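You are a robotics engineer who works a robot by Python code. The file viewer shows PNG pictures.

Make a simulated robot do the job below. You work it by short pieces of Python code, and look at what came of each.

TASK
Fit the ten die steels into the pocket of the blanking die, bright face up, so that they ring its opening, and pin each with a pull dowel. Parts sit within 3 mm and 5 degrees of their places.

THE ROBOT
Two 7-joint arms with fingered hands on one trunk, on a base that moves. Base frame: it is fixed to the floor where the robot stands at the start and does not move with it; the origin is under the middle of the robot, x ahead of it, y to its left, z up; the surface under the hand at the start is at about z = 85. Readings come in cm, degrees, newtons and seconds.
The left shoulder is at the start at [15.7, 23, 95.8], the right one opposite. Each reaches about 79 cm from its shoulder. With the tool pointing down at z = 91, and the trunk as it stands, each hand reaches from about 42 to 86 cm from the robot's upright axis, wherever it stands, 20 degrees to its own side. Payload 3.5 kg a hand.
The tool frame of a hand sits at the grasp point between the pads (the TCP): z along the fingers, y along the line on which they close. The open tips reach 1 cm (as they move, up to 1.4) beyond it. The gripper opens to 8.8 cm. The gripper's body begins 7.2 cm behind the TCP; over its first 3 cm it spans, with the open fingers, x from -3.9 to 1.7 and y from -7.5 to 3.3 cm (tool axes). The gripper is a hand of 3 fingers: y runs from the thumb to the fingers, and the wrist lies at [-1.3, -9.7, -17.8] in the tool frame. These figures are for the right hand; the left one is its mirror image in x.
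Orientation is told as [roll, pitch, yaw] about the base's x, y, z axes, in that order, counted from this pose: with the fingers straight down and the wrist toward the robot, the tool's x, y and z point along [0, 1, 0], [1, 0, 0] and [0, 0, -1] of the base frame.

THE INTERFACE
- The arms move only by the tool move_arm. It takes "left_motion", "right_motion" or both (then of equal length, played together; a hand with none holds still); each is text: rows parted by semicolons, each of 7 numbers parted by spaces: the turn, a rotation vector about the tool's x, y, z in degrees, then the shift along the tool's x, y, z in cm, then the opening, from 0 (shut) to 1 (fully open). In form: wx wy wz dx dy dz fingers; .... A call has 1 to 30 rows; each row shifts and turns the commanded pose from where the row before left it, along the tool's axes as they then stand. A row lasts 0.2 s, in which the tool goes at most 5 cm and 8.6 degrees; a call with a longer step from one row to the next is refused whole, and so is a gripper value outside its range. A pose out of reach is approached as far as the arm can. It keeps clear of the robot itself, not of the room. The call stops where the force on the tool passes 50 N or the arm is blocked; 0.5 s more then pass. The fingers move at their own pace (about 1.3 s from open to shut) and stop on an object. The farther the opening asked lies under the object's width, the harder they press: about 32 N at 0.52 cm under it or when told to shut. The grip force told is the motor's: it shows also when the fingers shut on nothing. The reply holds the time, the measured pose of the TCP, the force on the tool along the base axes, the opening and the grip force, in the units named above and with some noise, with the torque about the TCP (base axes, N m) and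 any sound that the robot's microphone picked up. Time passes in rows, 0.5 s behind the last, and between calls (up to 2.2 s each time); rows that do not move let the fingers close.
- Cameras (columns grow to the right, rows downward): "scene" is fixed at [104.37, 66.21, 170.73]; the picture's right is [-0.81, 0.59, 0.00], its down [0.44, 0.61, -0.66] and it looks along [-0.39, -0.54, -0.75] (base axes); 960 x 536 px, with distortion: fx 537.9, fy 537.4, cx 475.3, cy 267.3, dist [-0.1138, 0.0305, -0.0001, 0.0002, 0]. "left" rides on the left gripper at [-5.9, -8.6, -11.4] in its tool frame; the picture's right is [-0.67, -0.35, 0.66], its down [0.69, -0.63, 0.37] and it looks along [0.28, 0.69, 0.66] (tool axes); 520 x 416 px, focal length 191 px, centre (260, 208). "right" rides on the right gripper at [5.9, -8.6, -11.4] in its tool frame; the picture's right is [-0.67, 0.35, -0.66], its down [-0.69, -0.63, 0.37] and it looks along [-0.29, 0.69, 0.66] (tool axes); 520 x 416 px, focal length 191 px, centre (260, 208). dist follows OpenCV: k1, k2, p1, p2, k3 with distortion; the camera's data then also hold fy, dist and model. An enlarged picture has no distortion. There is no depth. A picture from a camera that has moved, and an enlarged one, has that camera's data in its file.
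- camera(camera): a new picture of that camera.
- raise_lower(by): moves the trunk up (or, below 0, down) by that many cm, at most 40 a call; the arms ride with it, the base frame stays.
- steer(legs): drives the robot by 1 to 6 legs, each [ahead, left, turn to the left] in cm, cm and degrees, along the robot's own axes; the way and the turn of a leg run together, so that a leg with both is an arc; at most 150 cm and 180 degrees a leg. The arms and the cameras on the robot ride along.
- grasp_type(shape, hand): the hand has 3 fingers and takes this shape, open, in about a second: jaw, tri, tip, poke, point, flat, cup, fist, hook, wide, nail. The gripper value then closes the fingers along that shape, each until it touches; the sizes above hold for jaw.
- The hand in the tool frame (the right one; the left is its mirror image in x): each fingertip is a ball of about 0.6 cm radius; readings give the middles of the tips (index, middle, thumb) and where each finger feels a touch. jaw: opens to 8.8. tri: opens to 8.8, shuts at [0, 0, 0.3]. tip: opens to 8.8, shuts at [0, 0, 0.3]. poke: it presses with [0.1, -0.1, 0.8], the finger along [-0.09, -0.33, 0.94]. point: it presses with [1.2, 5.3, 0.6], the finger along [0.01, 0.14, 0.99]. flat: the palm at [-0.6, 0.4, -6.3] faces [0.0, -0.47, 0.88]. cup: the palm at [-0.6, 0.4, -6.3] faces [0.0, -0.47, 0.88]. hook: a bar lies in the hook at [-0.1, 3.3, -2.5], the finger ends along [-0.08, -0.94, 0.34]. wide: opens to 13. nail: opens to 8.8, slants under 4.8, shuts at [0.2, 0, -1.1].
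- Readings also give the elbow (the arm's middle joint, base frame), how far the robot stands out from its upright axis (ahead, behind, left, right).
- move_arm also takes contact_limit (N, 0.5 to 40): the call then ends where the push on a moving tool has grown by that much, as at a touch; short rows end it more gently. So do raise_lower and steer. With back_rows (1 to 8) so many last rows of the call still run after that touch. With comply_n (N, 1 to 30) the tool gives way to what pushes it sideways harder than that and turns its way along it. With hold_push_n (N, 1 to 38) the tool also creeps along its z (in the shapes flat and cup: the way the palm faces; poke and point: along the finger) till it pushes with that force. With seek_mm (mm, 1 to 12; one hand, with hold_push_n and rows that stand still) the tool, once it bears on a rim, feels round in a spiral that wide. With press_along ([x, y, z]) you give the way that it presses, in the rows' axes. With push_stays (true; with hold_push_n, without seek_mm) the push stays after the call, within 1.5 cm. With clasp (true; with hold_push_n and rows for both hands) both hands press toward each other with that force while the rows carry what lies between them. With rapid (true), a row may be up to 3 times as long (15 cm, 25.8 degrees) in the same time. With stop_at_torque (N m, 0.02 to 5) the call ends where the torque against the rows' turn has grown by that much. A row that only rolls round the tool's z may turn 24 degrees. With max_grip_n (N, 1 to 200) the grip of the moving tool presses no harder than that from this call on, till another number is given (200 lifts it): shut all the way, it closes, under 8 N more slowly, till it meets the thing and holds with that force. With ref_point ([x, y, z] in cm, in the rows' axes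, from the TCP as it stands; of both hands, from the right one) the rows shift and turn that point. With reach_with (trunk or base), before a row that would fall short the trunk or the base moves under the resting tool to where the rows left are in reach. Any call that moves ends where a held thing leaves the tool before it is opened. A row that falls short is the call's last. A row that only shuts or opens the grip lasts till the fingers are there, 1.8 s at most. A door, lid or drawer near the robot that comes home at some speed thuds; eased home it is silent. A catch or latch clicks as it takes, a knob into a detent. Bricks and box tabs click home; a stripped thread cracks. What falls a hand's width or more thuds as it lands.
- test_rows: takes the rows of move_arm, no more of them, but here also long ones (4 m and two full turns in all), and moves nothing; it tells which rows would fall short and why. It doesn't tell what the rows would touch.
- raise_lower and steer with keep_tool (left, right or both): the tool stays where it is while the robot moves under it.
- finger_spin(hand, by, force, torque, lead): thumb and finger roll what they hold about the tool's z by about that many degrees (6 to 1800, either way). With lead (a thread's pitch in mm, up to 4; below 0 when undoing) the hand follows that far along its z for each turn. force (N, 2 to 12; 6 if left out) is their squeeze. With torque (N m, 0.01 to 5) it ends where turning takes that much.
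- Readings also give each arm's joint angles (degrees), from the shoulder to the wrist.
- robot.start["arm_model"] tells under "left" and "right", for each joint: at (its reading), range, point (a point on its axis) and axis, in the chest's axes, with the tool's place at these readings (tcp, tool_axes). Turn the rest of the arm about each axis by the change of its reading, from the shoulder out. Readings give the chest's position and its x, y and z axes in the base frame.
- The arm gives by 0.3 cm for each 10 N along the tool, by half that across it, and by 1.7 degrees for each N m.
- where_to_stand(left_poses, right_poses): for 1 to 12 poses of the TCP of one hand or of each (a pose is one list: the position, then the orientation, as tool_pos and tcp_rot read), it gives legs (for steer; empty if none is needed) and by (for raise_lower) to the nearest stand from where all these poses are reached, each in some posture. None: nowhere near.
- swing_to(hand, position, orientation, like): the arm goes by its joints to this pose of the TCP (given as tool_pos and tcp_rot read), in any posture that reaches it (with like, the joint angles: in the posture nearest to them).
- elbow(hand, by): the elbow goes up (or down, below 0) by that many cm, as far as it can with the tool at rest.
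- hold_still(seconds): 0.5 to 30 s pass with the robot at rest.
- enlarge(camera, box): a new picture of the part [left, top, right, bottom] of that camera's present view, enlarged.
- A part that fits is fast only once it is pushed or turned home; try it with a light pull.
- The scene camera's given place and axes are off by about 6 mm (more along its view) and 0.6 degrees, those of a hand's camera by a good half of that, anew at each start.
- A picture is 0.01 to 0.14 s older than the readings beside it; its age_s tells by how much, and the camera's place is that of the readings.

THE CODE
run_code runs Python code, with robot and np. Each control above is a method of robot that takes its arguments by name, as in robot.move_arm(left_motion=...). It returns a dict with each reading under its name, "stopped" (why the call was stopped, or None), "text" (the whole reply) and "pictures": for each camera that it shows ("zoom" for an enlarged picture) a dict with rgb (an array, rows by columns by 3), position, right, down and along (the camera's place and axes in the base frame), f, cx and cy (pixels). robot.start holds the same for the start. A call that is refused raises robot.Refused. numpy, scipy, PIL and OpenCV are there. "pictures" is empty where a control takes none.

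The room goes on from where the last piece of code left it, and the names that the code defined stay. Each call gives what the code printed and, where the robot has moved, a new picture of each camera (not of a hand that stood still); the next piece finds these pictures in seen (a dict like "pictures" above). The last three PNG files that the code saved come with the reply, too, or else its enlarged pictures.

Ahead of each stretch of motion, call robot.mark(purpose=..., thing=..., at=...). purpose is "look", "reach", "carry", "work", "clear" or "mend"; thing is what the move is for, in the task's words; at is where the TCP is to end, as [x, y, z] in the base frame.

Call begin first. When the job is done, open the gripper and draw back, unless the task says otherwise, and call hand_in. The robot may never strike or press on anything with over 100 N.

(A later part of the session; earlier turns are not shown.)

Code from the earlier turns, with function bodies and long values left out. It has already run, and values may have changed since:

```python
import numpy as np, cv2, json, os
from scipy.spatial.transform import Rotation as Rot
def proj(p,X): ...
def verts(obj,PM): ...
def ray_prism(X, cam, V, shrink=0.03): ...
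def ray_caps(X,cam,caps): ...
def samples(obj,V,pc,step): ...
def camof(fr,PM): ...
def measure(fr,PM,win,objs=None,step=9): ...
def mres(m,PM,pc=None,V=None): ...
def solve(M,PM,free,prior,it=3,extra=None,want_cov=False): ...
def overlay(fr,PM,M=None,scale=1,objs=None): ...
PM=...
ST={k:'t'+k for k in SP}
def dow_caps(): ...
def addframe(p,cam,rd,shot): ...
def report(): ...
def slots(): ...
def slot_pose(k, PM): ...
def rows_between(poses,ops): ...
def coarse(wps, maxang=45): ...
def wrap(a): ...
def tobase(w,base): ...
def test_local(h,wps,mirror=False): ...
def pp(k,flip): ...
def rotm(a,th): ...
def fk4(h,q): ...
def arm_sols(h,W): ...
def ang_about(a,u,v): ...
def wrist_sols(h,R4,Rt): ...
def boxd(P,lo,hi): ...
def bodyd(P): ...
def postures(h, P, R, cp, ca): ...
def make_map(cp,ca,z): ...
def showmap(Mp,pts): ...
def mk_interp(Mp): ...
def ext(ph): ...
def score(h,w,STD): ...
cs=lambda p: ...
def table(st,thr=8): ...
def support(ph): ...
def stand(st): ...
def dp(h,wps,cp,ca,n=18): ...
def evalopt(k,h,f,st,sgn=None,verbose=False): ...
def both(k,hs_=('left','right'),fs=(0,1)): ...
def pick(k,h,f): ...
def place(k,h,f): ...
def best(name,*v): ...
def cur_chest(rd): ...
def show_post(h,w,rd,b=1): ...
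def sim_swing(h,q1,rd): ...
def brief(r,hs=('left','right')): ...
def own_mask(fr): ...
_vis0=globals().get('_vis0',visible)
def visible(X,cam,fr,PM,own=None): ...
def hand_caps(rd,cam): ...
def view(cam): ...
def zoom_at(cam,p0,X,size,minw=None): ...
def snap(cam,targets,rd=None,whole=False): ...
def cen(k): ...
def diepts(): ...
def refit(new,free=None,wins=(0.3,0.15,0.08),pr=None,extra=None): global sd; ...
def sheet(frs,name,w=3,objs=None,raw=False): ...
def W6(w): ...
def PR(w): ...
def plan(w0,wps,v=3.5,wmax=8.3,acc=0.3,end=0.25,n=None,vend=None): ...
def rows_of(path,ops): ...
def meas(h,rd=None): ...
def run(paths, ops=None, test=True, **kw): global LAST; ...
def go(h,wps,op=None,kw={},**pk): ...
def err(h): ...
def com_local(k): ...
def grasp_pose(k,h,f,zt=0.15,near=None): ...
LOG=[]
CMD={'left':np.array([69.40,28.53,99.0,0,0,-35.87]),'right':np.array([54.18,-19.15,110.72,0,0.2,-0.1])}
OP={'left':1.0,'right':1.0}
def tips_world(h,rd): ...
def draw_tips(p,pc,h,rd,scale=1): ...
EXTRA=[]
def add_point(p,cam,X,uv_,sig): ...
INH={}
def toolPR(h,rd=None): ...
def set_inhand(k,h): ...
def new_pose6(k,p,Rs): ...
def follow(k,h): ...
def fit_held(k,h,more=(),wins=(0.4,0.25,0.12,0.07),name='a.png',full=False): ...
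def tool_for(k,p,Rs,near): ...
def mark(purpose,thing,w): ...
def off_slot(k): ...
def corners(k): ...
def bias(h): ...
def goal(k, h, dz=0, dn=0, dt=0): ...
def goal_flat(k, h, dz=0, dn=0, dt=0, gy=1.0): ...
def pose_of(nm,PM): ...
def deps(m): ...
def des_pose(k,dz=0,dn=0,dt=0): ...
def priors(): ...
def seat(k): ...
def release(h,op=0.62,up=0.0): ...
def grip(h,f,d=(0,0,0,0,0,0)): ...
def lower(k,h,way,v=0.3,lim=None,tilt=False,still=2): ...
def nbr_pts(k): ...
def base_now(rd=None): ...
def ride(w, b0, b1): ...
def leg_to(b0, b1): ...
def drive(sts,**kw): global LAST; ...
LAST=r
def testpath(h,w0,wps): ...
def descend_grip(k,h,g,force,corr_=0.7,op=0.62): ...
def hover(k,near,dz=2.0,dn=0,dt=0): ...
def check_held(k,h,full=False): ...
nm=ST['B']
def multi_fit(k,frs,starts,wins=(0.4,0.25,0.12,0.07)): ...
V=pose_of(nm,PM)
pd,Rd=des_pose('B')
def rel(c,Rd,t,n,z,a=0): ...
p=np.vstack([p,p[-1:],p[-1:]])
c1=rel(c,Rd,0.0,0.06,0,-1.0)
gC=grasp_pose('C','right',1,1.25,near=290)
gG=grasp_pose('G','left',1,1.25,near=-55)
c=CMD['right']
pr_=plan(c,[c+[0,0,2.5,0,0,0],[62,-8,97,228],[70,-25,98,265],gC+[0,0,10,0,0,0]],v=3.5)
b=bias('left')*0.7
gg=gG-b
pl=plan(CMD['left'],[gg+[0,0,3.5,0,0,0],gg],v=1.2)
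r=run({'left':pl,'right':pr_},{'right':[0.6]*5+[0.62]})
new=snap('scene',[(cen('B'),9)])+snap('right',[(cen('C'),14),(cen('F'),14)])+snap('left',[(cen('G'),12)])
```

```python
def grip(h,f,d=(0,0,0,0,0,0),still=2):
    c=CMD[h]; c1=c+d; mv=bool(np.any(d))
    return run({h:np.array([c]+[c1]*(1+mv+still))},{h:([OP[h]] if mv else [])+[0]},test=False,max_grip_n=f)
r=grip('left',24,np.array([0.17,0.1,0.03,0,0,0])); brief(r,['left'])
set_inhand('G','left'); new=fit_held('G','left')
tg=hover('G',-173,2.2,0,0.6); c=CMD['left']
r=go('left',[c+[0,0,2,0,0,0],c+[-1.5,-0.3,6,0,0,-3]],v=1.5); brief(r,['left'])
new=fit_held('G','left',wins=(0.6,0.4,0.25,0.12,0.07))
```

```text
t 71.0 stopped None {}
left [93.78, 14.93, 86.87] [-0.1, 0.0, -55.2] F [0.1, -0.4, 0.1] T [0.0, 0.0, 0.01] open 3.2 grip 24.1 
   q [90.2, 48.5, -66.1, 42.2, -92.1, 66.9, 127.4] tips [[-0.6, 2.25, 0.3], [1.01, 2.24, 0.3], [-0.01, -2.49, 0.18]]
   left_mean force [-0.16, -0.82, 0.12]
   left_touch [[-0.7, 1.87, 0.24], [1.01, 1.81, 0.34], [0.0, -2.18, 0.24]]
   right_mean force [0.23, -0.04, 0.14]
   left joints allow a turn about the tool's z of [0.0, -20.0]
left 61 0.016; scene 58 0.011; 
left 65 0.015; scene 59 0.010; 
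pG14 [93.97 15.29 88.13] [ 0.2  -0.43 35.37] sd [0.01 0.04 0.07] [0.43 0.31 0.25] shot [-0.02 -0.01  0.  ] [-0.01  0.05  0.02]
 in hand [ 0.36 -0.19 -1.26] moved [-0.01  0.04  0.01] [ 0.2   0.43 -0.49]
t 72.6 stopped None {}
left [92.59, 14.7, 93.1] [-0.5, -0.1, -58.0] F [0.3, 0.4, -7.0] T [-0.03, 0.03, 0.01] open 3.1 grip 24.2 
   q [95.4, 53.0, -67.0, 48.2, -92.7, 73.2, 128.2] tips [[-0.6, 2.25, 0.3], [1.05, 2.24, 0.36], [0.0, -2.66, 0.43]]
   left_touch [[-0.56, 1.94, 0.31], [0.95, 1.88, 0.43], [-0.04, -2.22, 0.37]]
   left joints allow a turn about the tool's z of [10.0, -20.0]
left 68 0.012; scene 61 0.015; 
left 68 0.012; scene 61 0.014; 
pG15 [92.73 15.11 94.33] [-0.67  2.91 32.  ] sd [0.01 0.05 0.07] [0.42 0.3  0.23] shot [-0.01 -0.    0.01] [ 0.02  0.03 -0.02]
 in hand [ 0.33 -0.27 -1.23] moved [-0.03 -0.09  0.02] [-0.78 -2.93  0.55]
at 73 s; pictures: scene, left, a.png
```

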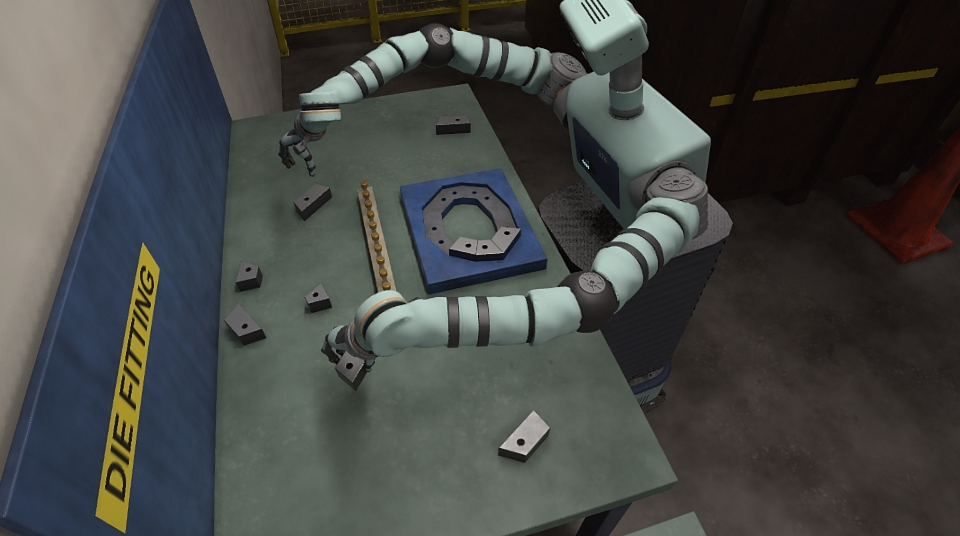

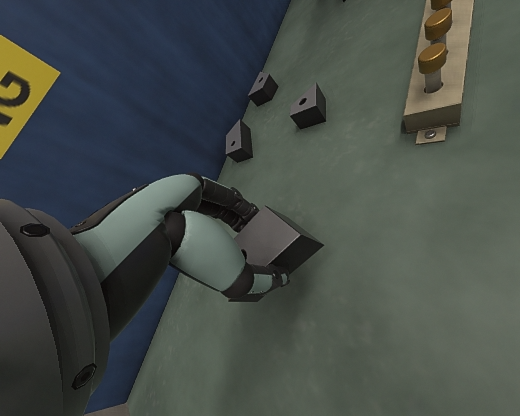

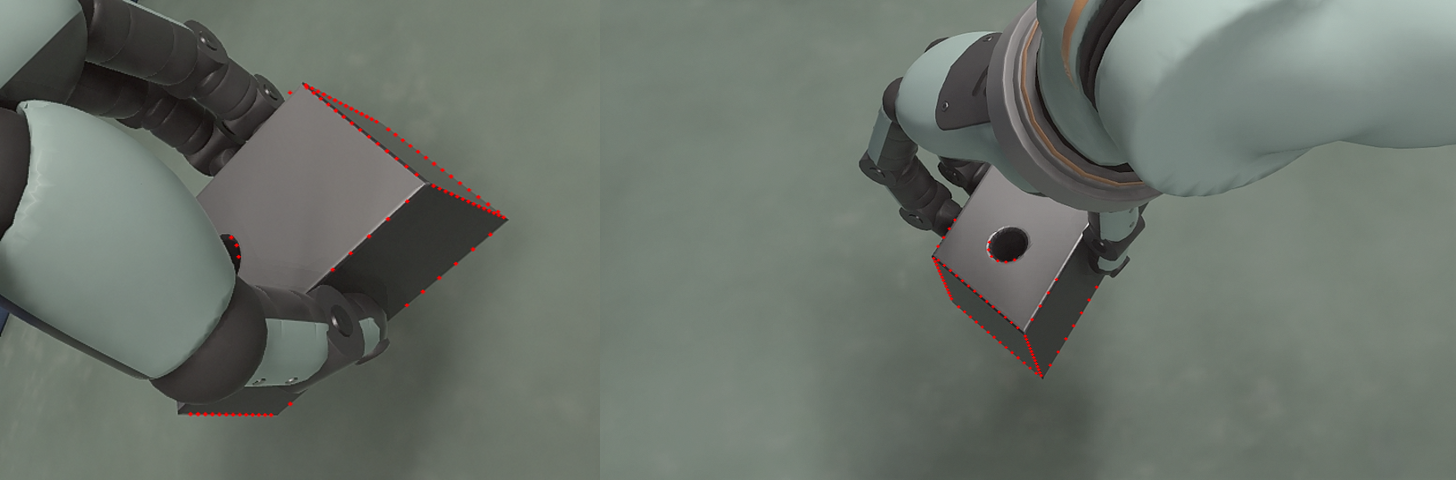

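```python
tg=hover('G',-173,2.6,0,0.7); c=CMD['left']
p=plan(c,[[88,13,96.5,-72],[76,5,97.5,-115],tg+[1,0.6,4,0,0,6],tg+[0,0,1.5,0,0,0],tg],v=2.2,wmax=5.5,acc=0.2,end=0.2); print(len(p))
r=run({'left':p},{'left':0}); brief(r,['left']); err('left')
new=check_held('G','left',False)
```

```text
28
t 78.9 stopped None {}
left [61.56, -4.79, 91.62] [0.0, -0.2, -173.5] F [0.3, 0.2, -6.3] T [0.01, 0.01, -0.01] open 2.96 grip 23.8 
   q [105.6, 30.0, -76.7, 70.9, -85.0, 112.9, 47.7] tips [[-0.48, 2.17, 0.41], [0.85, 2.33, 0.45], [0.02, -2.52, 0.26]]
   left_touch [[-0.46, 1.94, 0.44], [0.89, 1.9, 0.42], [-0.12, -2.18, 0.37]]
   left joints allow a turn about the tool's z of [270.0, -110.0]
left meas-cmd [-0.13 -0.19 -0.07  0.   -0.2  -0.37]
left 157 0.021; left 309 0.016; left 59 0.023; scene 69 0.019; 
left 153 0.020; left 309 0.015; left 59 0.022; scene 69 0.019; 
pG16 [61.56 -5.14 92.51] [  1.17  -1.79 -81.32] sd [0.03 0.02 0.05] [0.41 0.36 0.23] shot [ 0.08 -0.01 -0.  ] [-0.01  0.02 -0.19]
 in hand [ 0.35  0.04 -0.89] moved [0.02 0.32 0.34] [ 2.02  4.17 -2.16]
G off its place (t,n,z) [ 0.94 -0.46  2.17] turn [ 1.2  -1.77  1.82]
bottom corners off (t,n,z)
 [[ 0.98 -0.5   2.1 ]
 [ 0.97 -0.27  2.33]
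 [ 1.1  -0.31  2.21]
 [ 1.11 -0.47  2.05]]
at 79 s; pictures: scene, left, a.png
```

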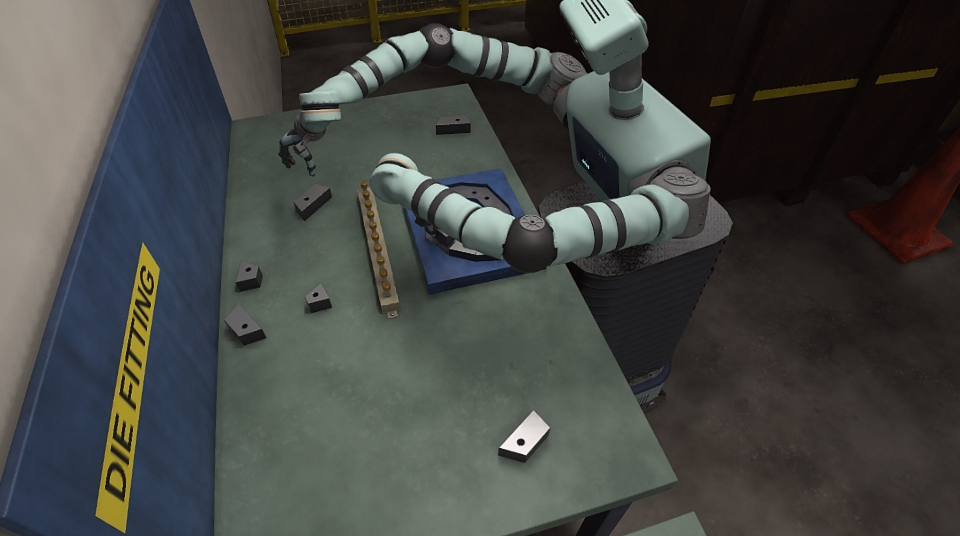

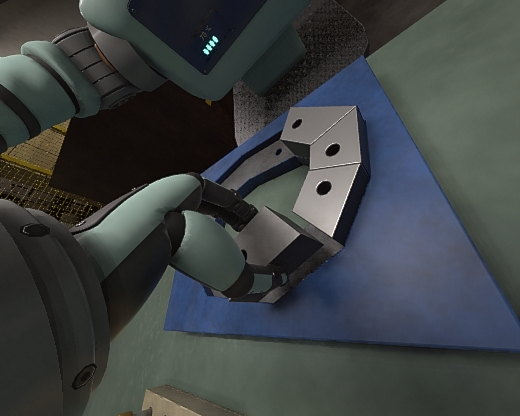

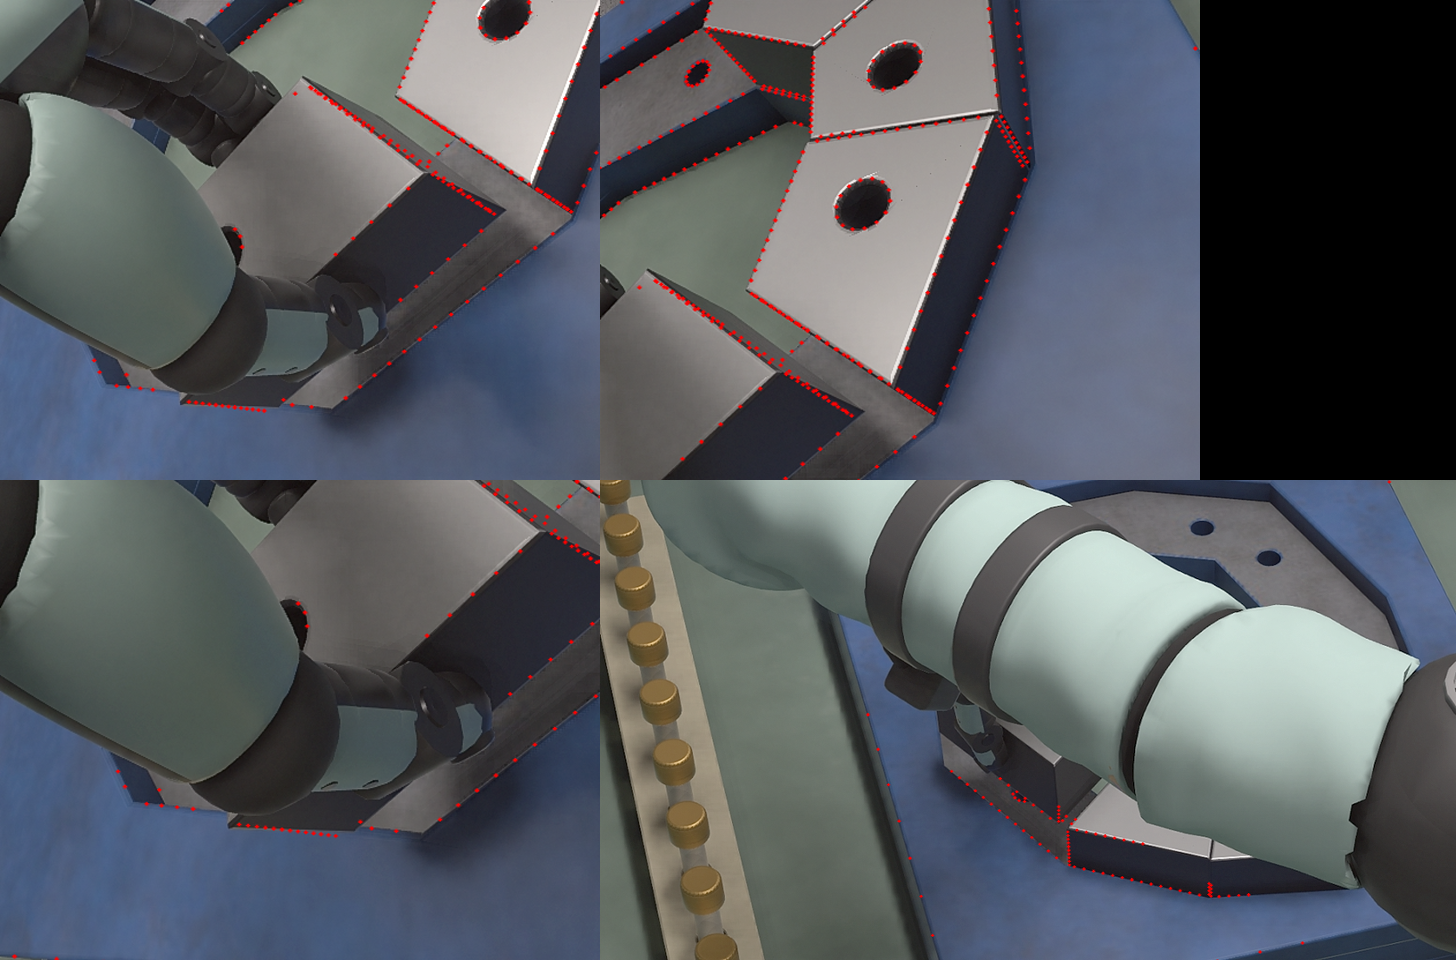

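```python
src=r'''
THUMB=np.array([(0,192),(70,225),(108,192),(165,170),(202,170),(207,208),(232,230),(245,252),(248,262),(275,260),(292,268),(289,284),(273,296),(250,296),(228,301),(173,268),(118,337),(111,416),(0,416)],np.int32)
TM=np.zeros((416,520),np.uint8); cv2.fillPoly(TM,[THUMB],1)
def visible(X,cam,fr,PM,own=None):
    ok=_vis0(X,cam,fr,PM,own)
    if fr['cam']!='scene':
        if 'mask' not in fr: fr['mask']=own_mask(fr)
        m=fr['mask']
        if own is not None and own==fr.get('held'): m=TM if fr['cam']=='left' else TM[:,::-1]
        pc=dict(camof(fr,PM)); pc.update(f=191.3,cx=260,cy=208); u=proj(pc,X)
        ok&=m[np.clip(u[:,1],0,415).astype(int),np.clip(u[:,0],0,519).astype(int)]==0
    return ok
def robust_fit(k,frs,h,n=14,spread=0.2,slip=1.0):
    nm=ST[k]; mu=PM[nm].copy(); rng=np.random.default_rng(0); ns='n%d'%frs[0]['shot']
    for fr in frs:
        if fr['cam']==h: fr['held']=nm
    # the hand camera's own place first, from the things that lie still
    hf=[fr for fr in frs if fr['cam']==h]
    for win in (0.25,0.1):
        M=sum([measure(fr,PM,win,objs=['die']+[o for o in fr['steels'] if o!=nm and o[0]!='p']) for fr in hf],[])
        if M: solve(M,PM,[ns],priors(),it=2)
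    use=[frs[0],frs[-1]]
    st=[mu]+[mu+np.r_[rng.normal(0,spread,2),-slip*i/(n-1),rng.normal(0,0.025,3)] for i in range(n)]
    res=multi_fit(k,use,st)
    res=multi_fit(k,use,[res[0][1]]+[res[0][1]+np.r_[rng.normal(0,0.1,3),rng.normal(0,0.02,3)] for i in range(6)],wins=(0.2,0.12,0.07))
def fit_held(k,h,more=(),wins=None,name='a.png',full=False,slip=0.3,again=None):
    old=INH[k]
    if again is None:
        nm=follow(k,h); X=cen(k); new=snap(h,[(X,11)]+list(more))+snap('scene',[(X,9)])
    else: new=again; nm=ST[k]
    own=['n%d'%new[0]['shot']]
    robust_fit(k,new,h,slip=slip); mu=PM[nm].copy()
    if full: refit(new,wins=(0.1,0.07),extra=EXTRA)
    s_=refit(new,free=[nm]+own,wins=(0.1,0.07),pr={nm:(mu,[.3]*3+[.06]*3)})
    set_inhand(k,h)
    print(nm,PM[nm][:3],np.degrees(PM[nm][3:]),'sd',s_[nm][:3],np.degrees(s_[nm][3:]),'shot',np.degrees(PM[own[0]][:3]),PM[own[0]][3:])
    print(' in hand',INH[k][0],'moved',INH[k][0]-old[0],np.degrees(Rot.from_matrix(INH[k][1]@old[1].T).as_rotvec()))
    sheet([new[0],new[-1]],name); return new
def check_held(k,h,full=False,slip=1.2,again=None):
    new=fit_held(k,h,more=nbr_pts(k),full=full,slip=slip,again=again); off_slot(k); corners(k); sheet(new,'a.png',w=2); return new
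'''
open('lib12.py','w').write(src); exec(src)
new=check_held('G','left',True,slip=0.3,again=new); report()
```

```text
[np.int64(82), np.int64(82), np.int64(79), np.int64(63), np.int64(61), np.int64(51), np.int64(46), np.int64(44), np.int64(43), np.int64(42), np.int64(42), np.int64(42), np.int64(41), np.int64(41), np.int64(41)]
[np.int64(80), np.int64(80), np.int64(80), np.int64(80), np.int64(80), np.int64(80), np.int64(80)]
left 177 0.009; left 314 0.012; left 66 0.010; scene 68 0.018; 
left 177 0.009; left 315 0.012; left 66 0.010; scene 68 0.018; 
pG16 [61.74 -4.96 92.79] [  0.08   3.06 -82.83] sd [0.02 0.01 0.03] [0.29 0.26 0.18] shot [ 0.08 -0.03  0.  ] [ 0.    0.01 -0.14]
 in hand [ 0.19 -0.16 -1.17] moved [-0.16 -0.2  -0.28] [-1.21 -4.83  1.48]
G off its place (t,n,z) [ 0.78 -0.24  2.45] turn [0.07 3.06 0.29]
bottom corners off (t,n,z)
 [[ 0.61 -0.25  2.65]
 [ 0.6  -0.22  2.25]
 [ 0.62 -0.22  2.32]
 [ 0.63 -0.25  2.59]]
c_scene [ 0.57 -0.11 -0.21] [-0.09 -0.11  0.35] sd [0.01 0.03 0.02] [0.05 0.04 0.07]
c_left [ 0.04  0.27 -0.23] [ 0.19 -0.19  0.15] sd [0.03 0.03 0.03] [0.03 0.02 0.04]
c_right [ 0.12 -0.06  0.04] [-0.21  0.02 -0.29] sd [0.04 0.04 0.04] [0.04 0.03 0.04]
zt [84.98] [0.05] zd [87.12 88.28  0.53] st [4.07 3.13 0.61] blk [53.8  -6.74 -0.35 25.57 31.92] [0.02 0.02 0.   0.02 0.03]
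at 79 s; pictures: a.png
```

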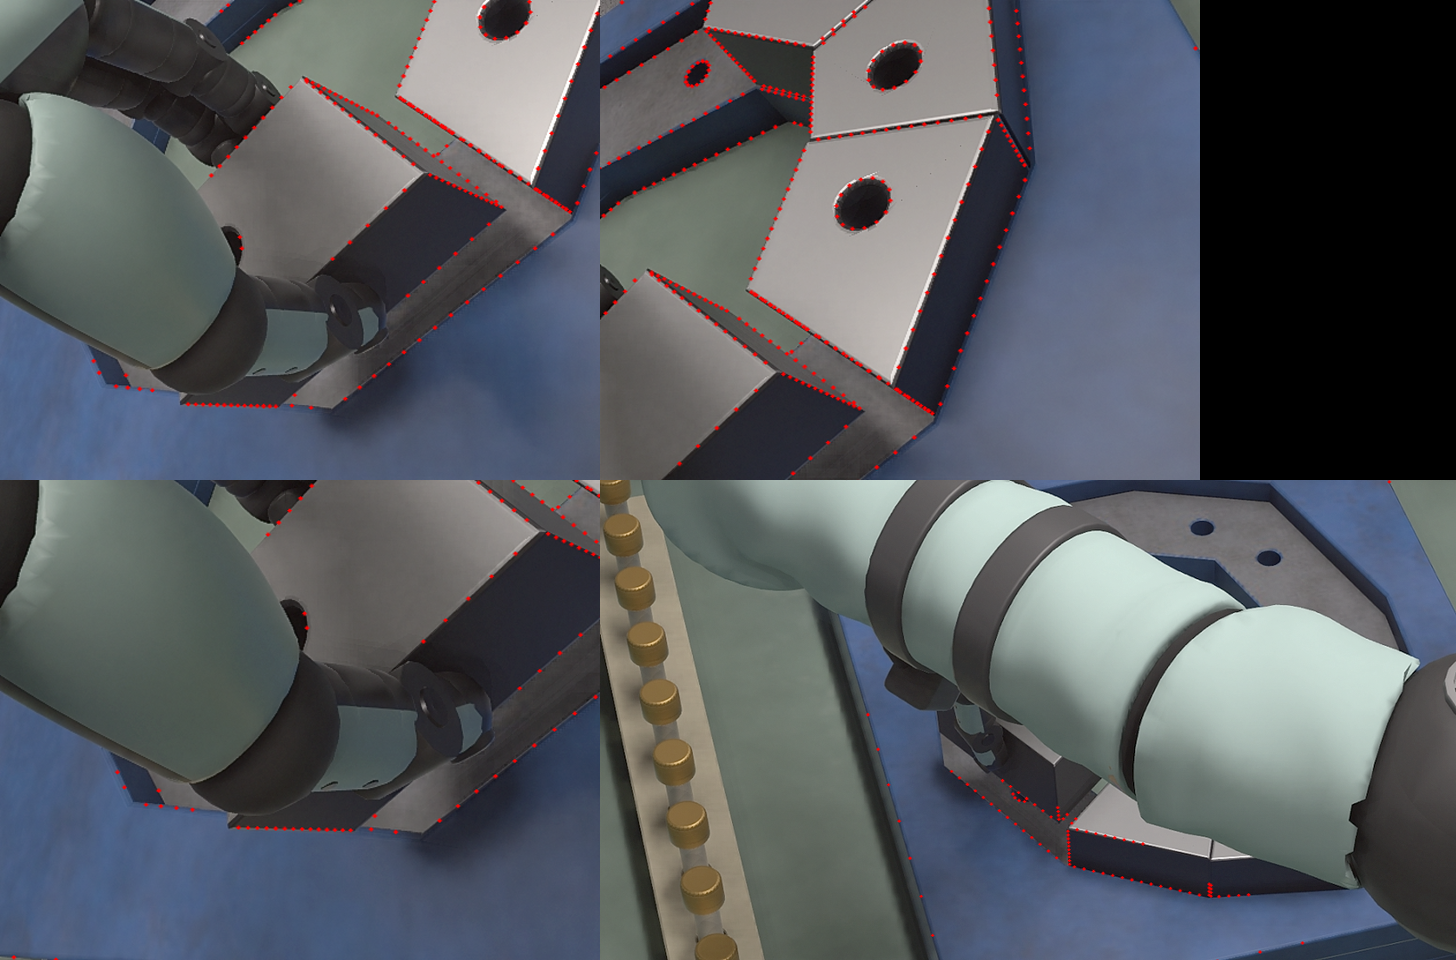

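```python
r=lower('G','left',[(1.4,-0.12,0.25),(0.35,-0.06,0.1),(-0.15,0.02,0.0)],tilt=True)
new=check_held('G','left',slip=0.1)
```

```text
t 81.6 stopped None {}
left [61.76, -3.92, 89.29] [3.0, 0.3, -173.3] F [0.6, 0.8, 0.6] T [0.03, -0.14, 0.01] open 3.0 grip 23.9 
   q [101.8, 32.2, -75.8, 74.8, -85.5, 107.8, 48.5] tips [[-0.48, 2.32, 0.35], [0.86, 2.32, 0.36], [0.05, -2.42, 0.23]]
   left_mean force [0.02, -0.13, 0.43]
   left_touch [[-0.54, 1.99, 0.39], [0.75, 1.99, 0.4], [-0.04, -2.27, 0.35]]
   right_mean force [0.47, 0.13, -0.23]
   left joints allow a turn about the tool's z of [260.0, -100.0]
left meas-cmd [-0.1  -0.07  0.22 -0.06  0.36  0.12]
[np.int64(46), np.int64(45), np.int64(45), np.int64(44), np.int64(44), np.int64(44), np.int64(44), np.int64(44), np.int64(44), np.int64(43), np.int64(43), np.int64(42), np.int64(42), np.int64(42), np.int64(26)]
[np.int64(45), np.int64(44), np.int64(44), np.int64(44), np.int64(44), np.int64(43), np.int64(42)]
left 123 0.011; left 269 0.014; left 57 0.009; scene 16 0.024; 
pG17 [61.93 -4.18 90.5 ] [  0.79   0.34 -83.26] sd [0.03 0.03 0.04] [0.41 0.64 0.3 ] shot [0.07 0.   0.01] [-0.04  0.05 -0.04]
 in hand [ 0.34 -0.15 -1.19] moved [ 0.14  0.01 -0.02] [ 0.21 -0.28  0.65]
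G off its place (t,n,z) [0.02 0.04 0.16] turn [ 0.79  0.34 -0.14]
bottom corners off (t,n,z)
 [[ 0.01  0.09  0.21]
 [ 0.01  0.07  0.17]
 [-0.    0.08  0.12]
 [-0.    0.09  0.15]]
at 82 s; pictures: scene, left, a.png
```

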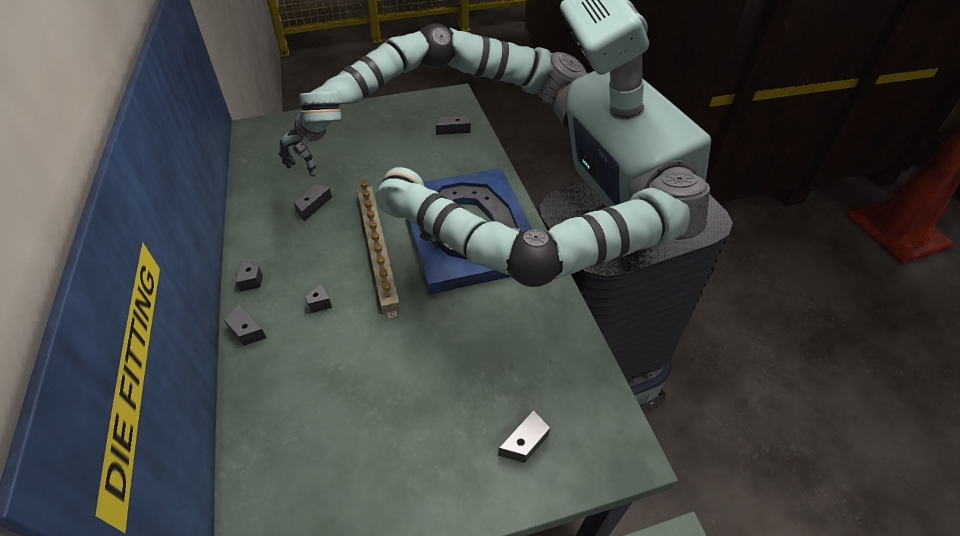

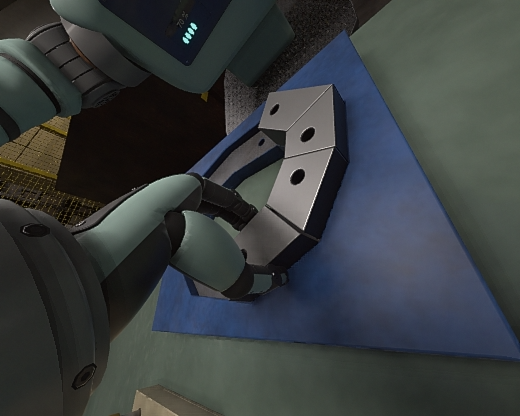

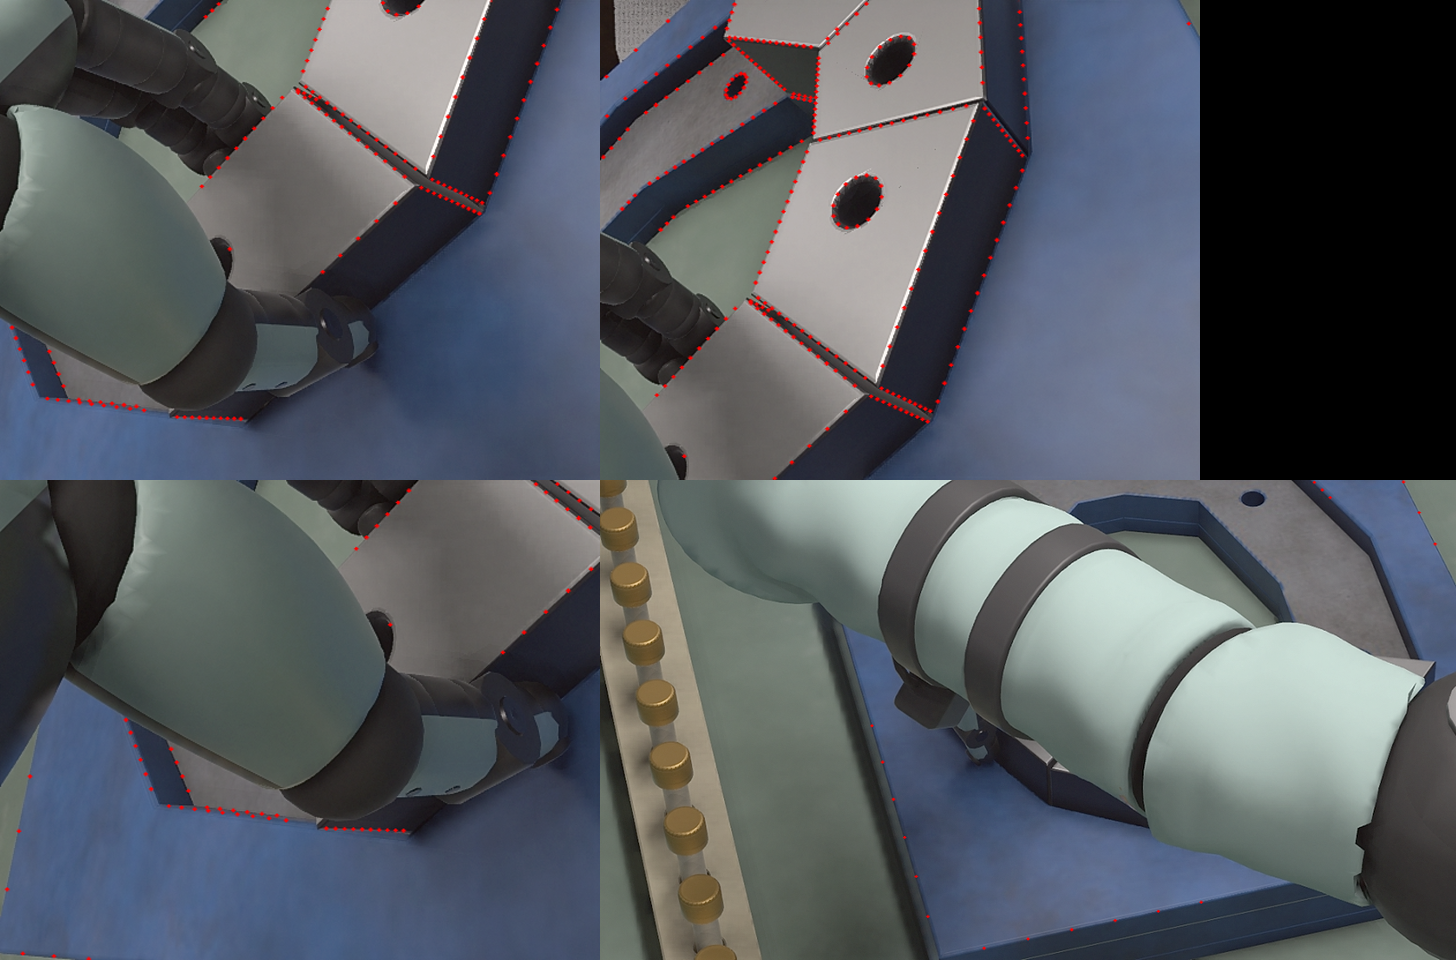

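```python
r=release('left',0.6); seat('G'); brief(r,['left'])
us=np.arange(-6,10,1.); vs=np.arange(4,44,2.); hs=np.arange(-50,11,5.)
STD=np.stack(np.meshgrid(us,vs,hs,indexing='ij'),-1).reshape(-1,3)
v=[score('right',pp('C',1)[1],STD)[:,1],score('left',pp('I',0)[0],STD)[:,1],score('left',pp('I',0)[1],STD)[:,1]]
m=np.min(v,0)
for u in range(-4,8,2):
    j=np.argmax(m*(STD[:,0]==u)); print(STD[j],[int(x[j]) for x in v])
```

```text
t 83.8 stopped None {}
left [61.68, -4.02, 89.43] [3.0, 0.3, -173.3] F [1.6, -0.1, -0.3] T [0.01, 0.02, -0.02] open 5.39 grip 0.0 
   q [101.9, 32.3, -75.8, 75.0, -85.5, 107.8, 48.6] tips [[-0.5, 3.31, 0.44], [0.96, 3.29, 0.44], [0.03, -3.28, 0.3]]
   left_mean force [-0.14, 0.02, -1.39]
   right_mean force [0.12, -0.01, -0.05]
   left joints allow a turn about the tool's z of [260.0, -100.0]
[ -4.  26. -20.] [29, 37, 32]
[ -2.  28. -20.] [29, 30, 32]
[  0.  24. -20.] [26, 25, 40]
[  2.  20. -15.] [23, 31, 41]
[4. 8. 5.] [21, 23, 33]
[6. 6. 5.] [20, 22, 37]
at 84 s; pictures: scene, left
```

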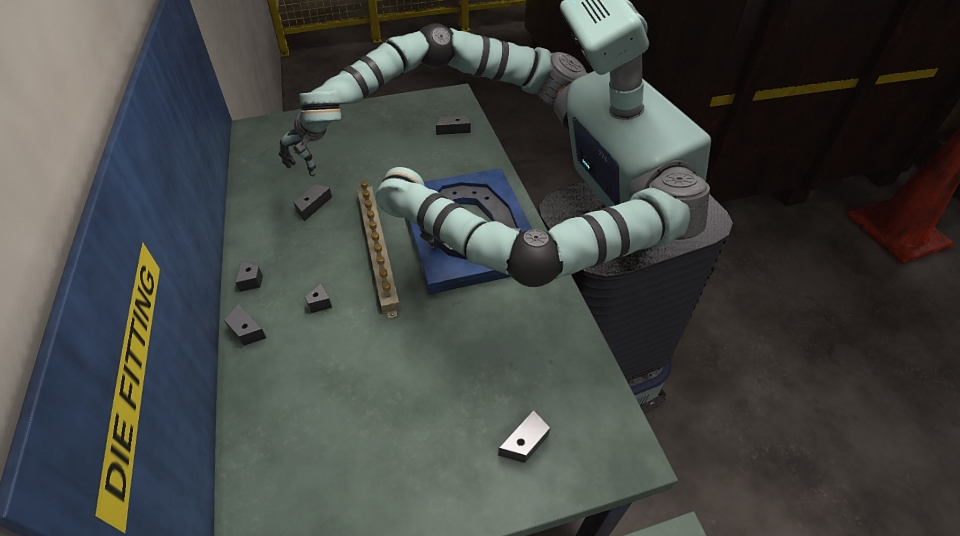

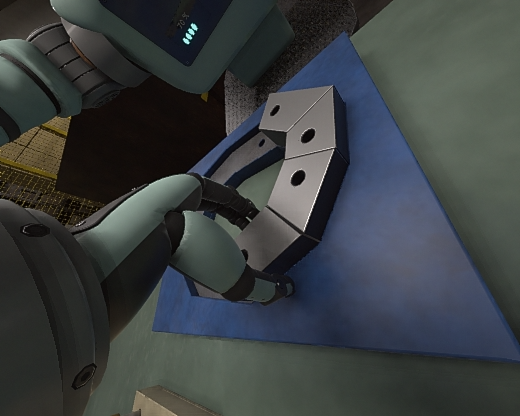

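```python
bA=np.array(stand((1,22,-18))); gI=grasp_pose('I','left',0,1.15,near=-80); pre=ride(gI+[0,0,11,0,0,0],bA,base_now()); print(pre)
gC=grasp_pose('C','right',1,1.3,near=290); b=bias('right')*0.7; b[3:5]=0; gg=gC-b
c=CMD['left']; pl=plan(c,[c+[0,0,2.5,0,0,0],[63,4,97,1,0,-160],[67,35,98,-95],pre],v=4)
pr_=plan(CMD['right'],[gg+[0,0,3.5,0,0,0],gg],v=1.0); print(len(pl),len(pr_))
mark('reach','die steel',gC)
r=run({'left':pl,'right':pr_},{'left':[0.6]*5+[0.62]}); brief(r); print(meas('right')-gC)
new=snap('scene',[(cen('G'),9)])+snap('right',[(cen('C'),13)])+snap('left',[(cen('I'),14)]); refit(new,extra=EXTRA); [off_slot(k) for k in 'GBJH']; sheet(new,'b.png',w=2)
d=grasp_pose('C','right',1,1.3,near=290)-meas('right'); d[3:]=0; print(d)
r=grip('right',26,d*0.7 if np.abs(d).max()>0.1 else np.zeros(6)); brief(r,['right'])
set_inhand('C','right'); new=fit_held('C','right',slip=0)
```

```text
[ 69.74  54.26  97.99   0.     0.   -54.29]
20 14
t 88.6 stopped None {}
left [69.81, 54.18, 97.78] [-0.3, -0.1, -54.4] F [0.1, 0.1, 0.2] T [0.0, 0.02, 0.01] open 5.57 grip 0.1 
   q [71.6, 123.5, -74.9, 84.2, -50.2, 77.9, 86.5] tips [[-0.5, 3.31, 0.44], [0.96, 3.29, 0.44], [-0.03, -3.45, 0.34]]
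right [79.68, -35.41, 86.9] [-0.1, -0.2, -66.0] F [-0.2, 1.1, -0.1] T [0.03, 0.0, 0.01] open 5.34 grip 0.1 
   q [113.0, 41.5, -117.8, 54.4, -114.7, 76.5, -108.9] tips [[0.51, 3.29, 0.3], [-0.91, 3.39, 0.29], [0.0, -3.5, 0.21]]
   left joints allow a turn about the tool's z of [290.0, -50.0]
   right joints allow a turn about the tool's z of [20.0, -60.0]
[ 0.05  0.29  0.06 -0.1  -0.2   0.01]
scene 539 0.012; right 47 0.006; left 109 0.010; 
G off its place (t,n,z) [ 0.05 -0.09  0.  ] turn [ 0.    0.   -0.19]
B off its place (t,n,z) [-0.05 -0.02  0.  ] turn [0.   0.   0.41]
J off its place (t,n,z) [-0.    0.01  0.  ] turn [0.   0.   0.55]
H off its place (t,n,z) [0.01 0.02 0.  ] turn [ 0.    0.   -0.06]
[-0.05 -0.28 -0.07  0.    0.    0.  ]
t 90.4 stopped None {}
right [79.57, -35.7, 86.9] [-0.1, -0.2, -66.0] F [1.0, -1.2, 0.5] T [-0.04, -0.03, -0.05] open 3.25 grip 25.8 
   q [113.0, 41.8, -117.8, 54.6, -114.7, 76.3, -109.0] tips [[0.63, 2.41, 0.34], [-1.03, 2.49, 0.24], [0.02, -2.36, 0.14]]
   left_mean force [0.15, 0.05, 0.05]
   right_mean force [1.14, -0.97, 0.57]
   right_touch [[0.58, 2.12, 0.27], [-1.06, 2.13, 0.31], [0.01, -2.03, 0.14]]
   right joints allow a turn about the tool's z of [20.0, -60.0]
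[np.int64(90), np.int64(90), np.int64(90), np.int64(90), np.int64(89), np.int64(87), np.int64(87), np.int64(87), np.int64(87), np.int64(87), np.int64(86), np.int64(86), np.int64(85), np.int64(84), np.int64(79)]
[np.int64(91), np.int64(90), np.int64(90), np.int64(88), np.int64(87), np.int64(87), np.int64(83)]
right 67 0.008; scene 54 0.012; 
pC19 [ 79.28 -35.74  88.23] [-0.21 -0.21 23.98] sd [0.02 0.06 0.05] [0.35 0.33 0.25] shot [-0.02 -0.01 -0.  ] [-0.02  0.06 -0.01]
 in hand [-0.29 -0.07 -1.33] moved [ 0.08 -0.09 -0.1 ] [-0.21  0.21  0.03]
at 90 s; pictures: scene, right, left, b.png, a.png
```

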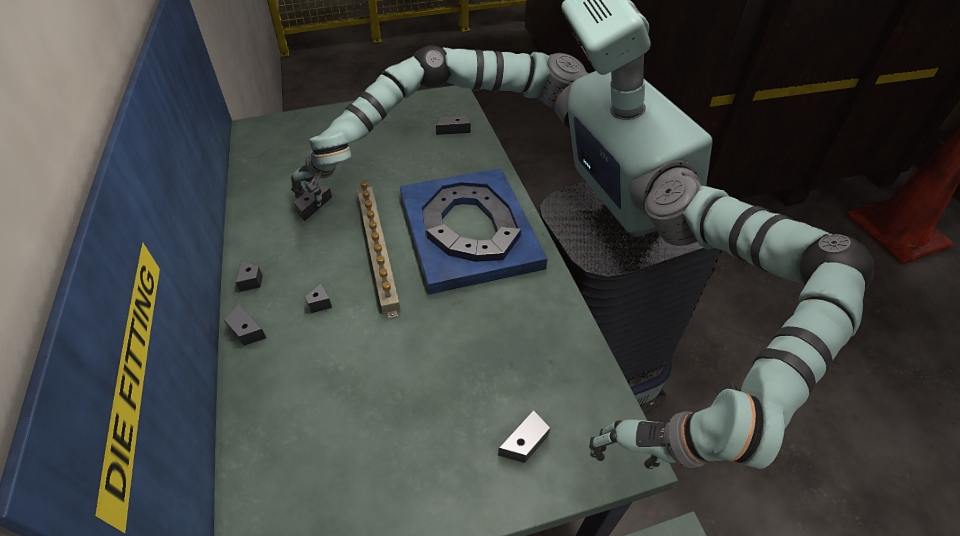

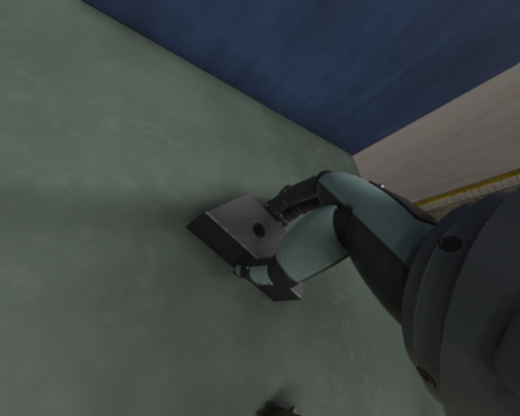

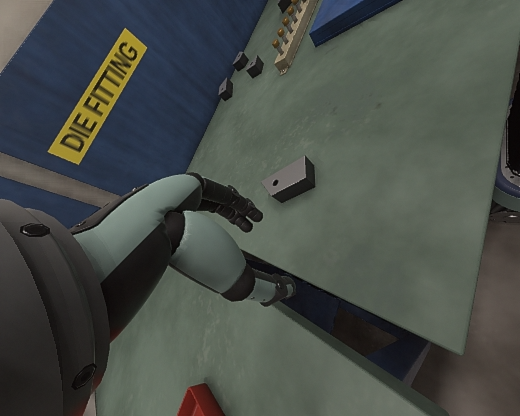

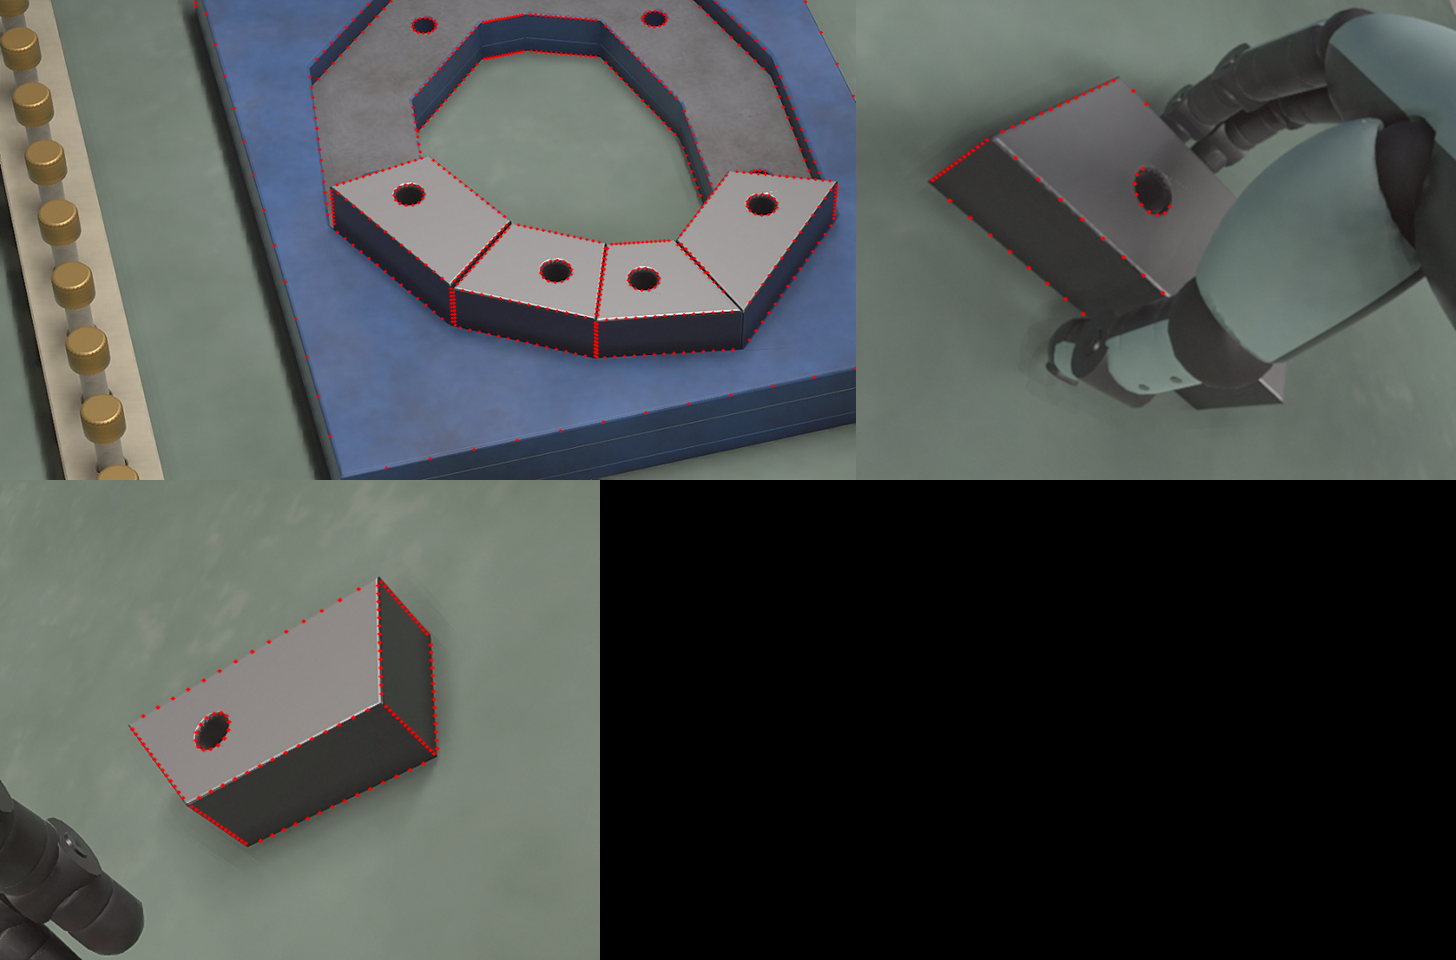

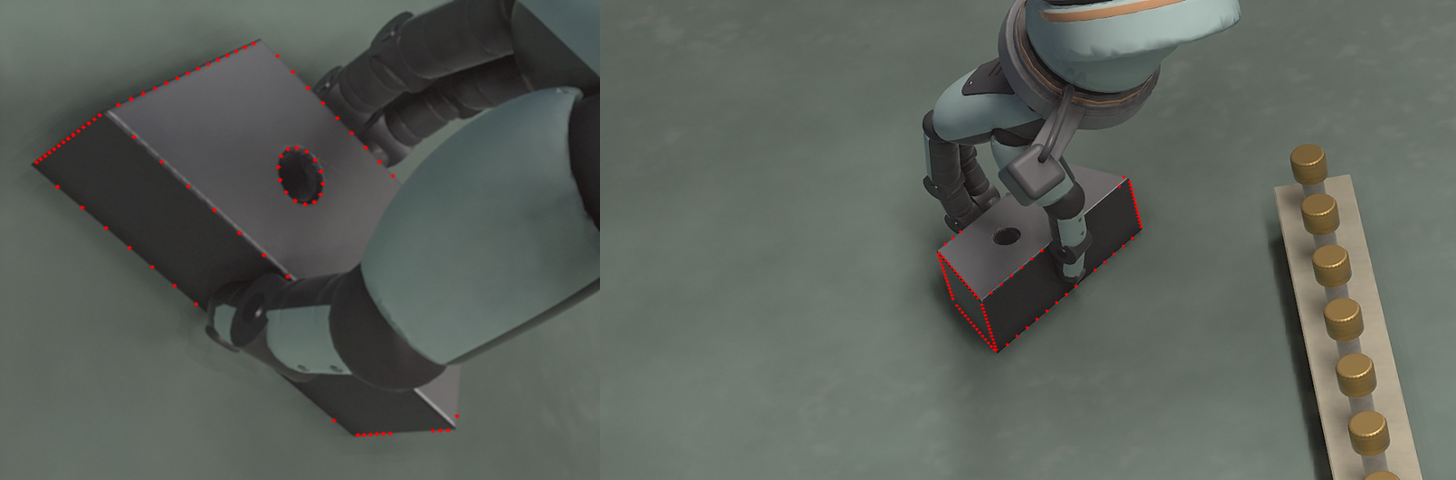

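```python
tg=hover('C',337,2.6,0,-0.7); pre=ride(tg+[0,0,5.5,0,0,0],bA,base_now()); print(tg,pre)
c=CMD['right']
p=plan(c,[c+[0,0,2,0,0,0],c+[-1,1.5,8,0,0,3],[70,-17,98,325],pre],v=2.2,wmax=5.5,acc=0.2,end=0.2); print(len(p))
r=run({'right':p},{'right':0}); brief(r,['right']); err('right')
new=fit_held('C','right',more=[(cen('H'),12),(cen('J'),12)],slip=1.0)
```

```text
[ 47.09  -2.34  91.61   0.     0.   337.05] [ 60.89   3.87  97.11   0.     0.   360.55]
29
t 97.0 stopped None {}
right [60.8, 4.01, 97.16] [0.0, 0.1, 0.7] F [-0.2, 0.4, -8.6] T [0.0, 0.01, -0.01] open 3.03 grip 25.8 
   q [139.6, 37.8, -99.7, 116.2, -121.2, 73.0, -101.3] tips [[0.46, 2.29, 0.3], [-0.86, 2.42, 0.31], [0.03, -2.38, 0.33]]
   right_touch [[0.52, 2.1, 0.31], [-0.88, 2.11, 0.28], [0.02, -2.04, 0.28]]
   right joints allow a turn about the tool's z of [90.0, -50.0]
right meas-cmd [-0.09  0.14  0.05  0.    0.1   0.15]
[np.int64(146), np.int64(139), np.int64(138), np.int64(138), np.int64(138), np.int64(138), np.int64(138), np.int64(87), np.int64(56), np.int64(34), np.int64(33), np.int64(33), np.int64(33), np.int64(27), np.int64(23)]
[np.int64(143), np.int64(141), np.int64(140), np.int64(140), np.int64(140), np.int64(140), np.int64(138)]
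right 206 0.009; right 180 0.010; right 208 0.007; scene 482 0.016; 
pC20 [60.9   3.35 98.02] [-0.48 -6.93 91.24] sd [0.01 0.01 0.02] [0.29 0.24 0.17] shot [ 0.03 -0.01 -0.12] [ 0.01  0.08 -0.03]
 in hand [-0.66  0.09 -0.86] moved [-0.38  0.17  0.48] [-0.53  6.62 -0.53]
at 97 s; pictures: scene, right, a.png
```

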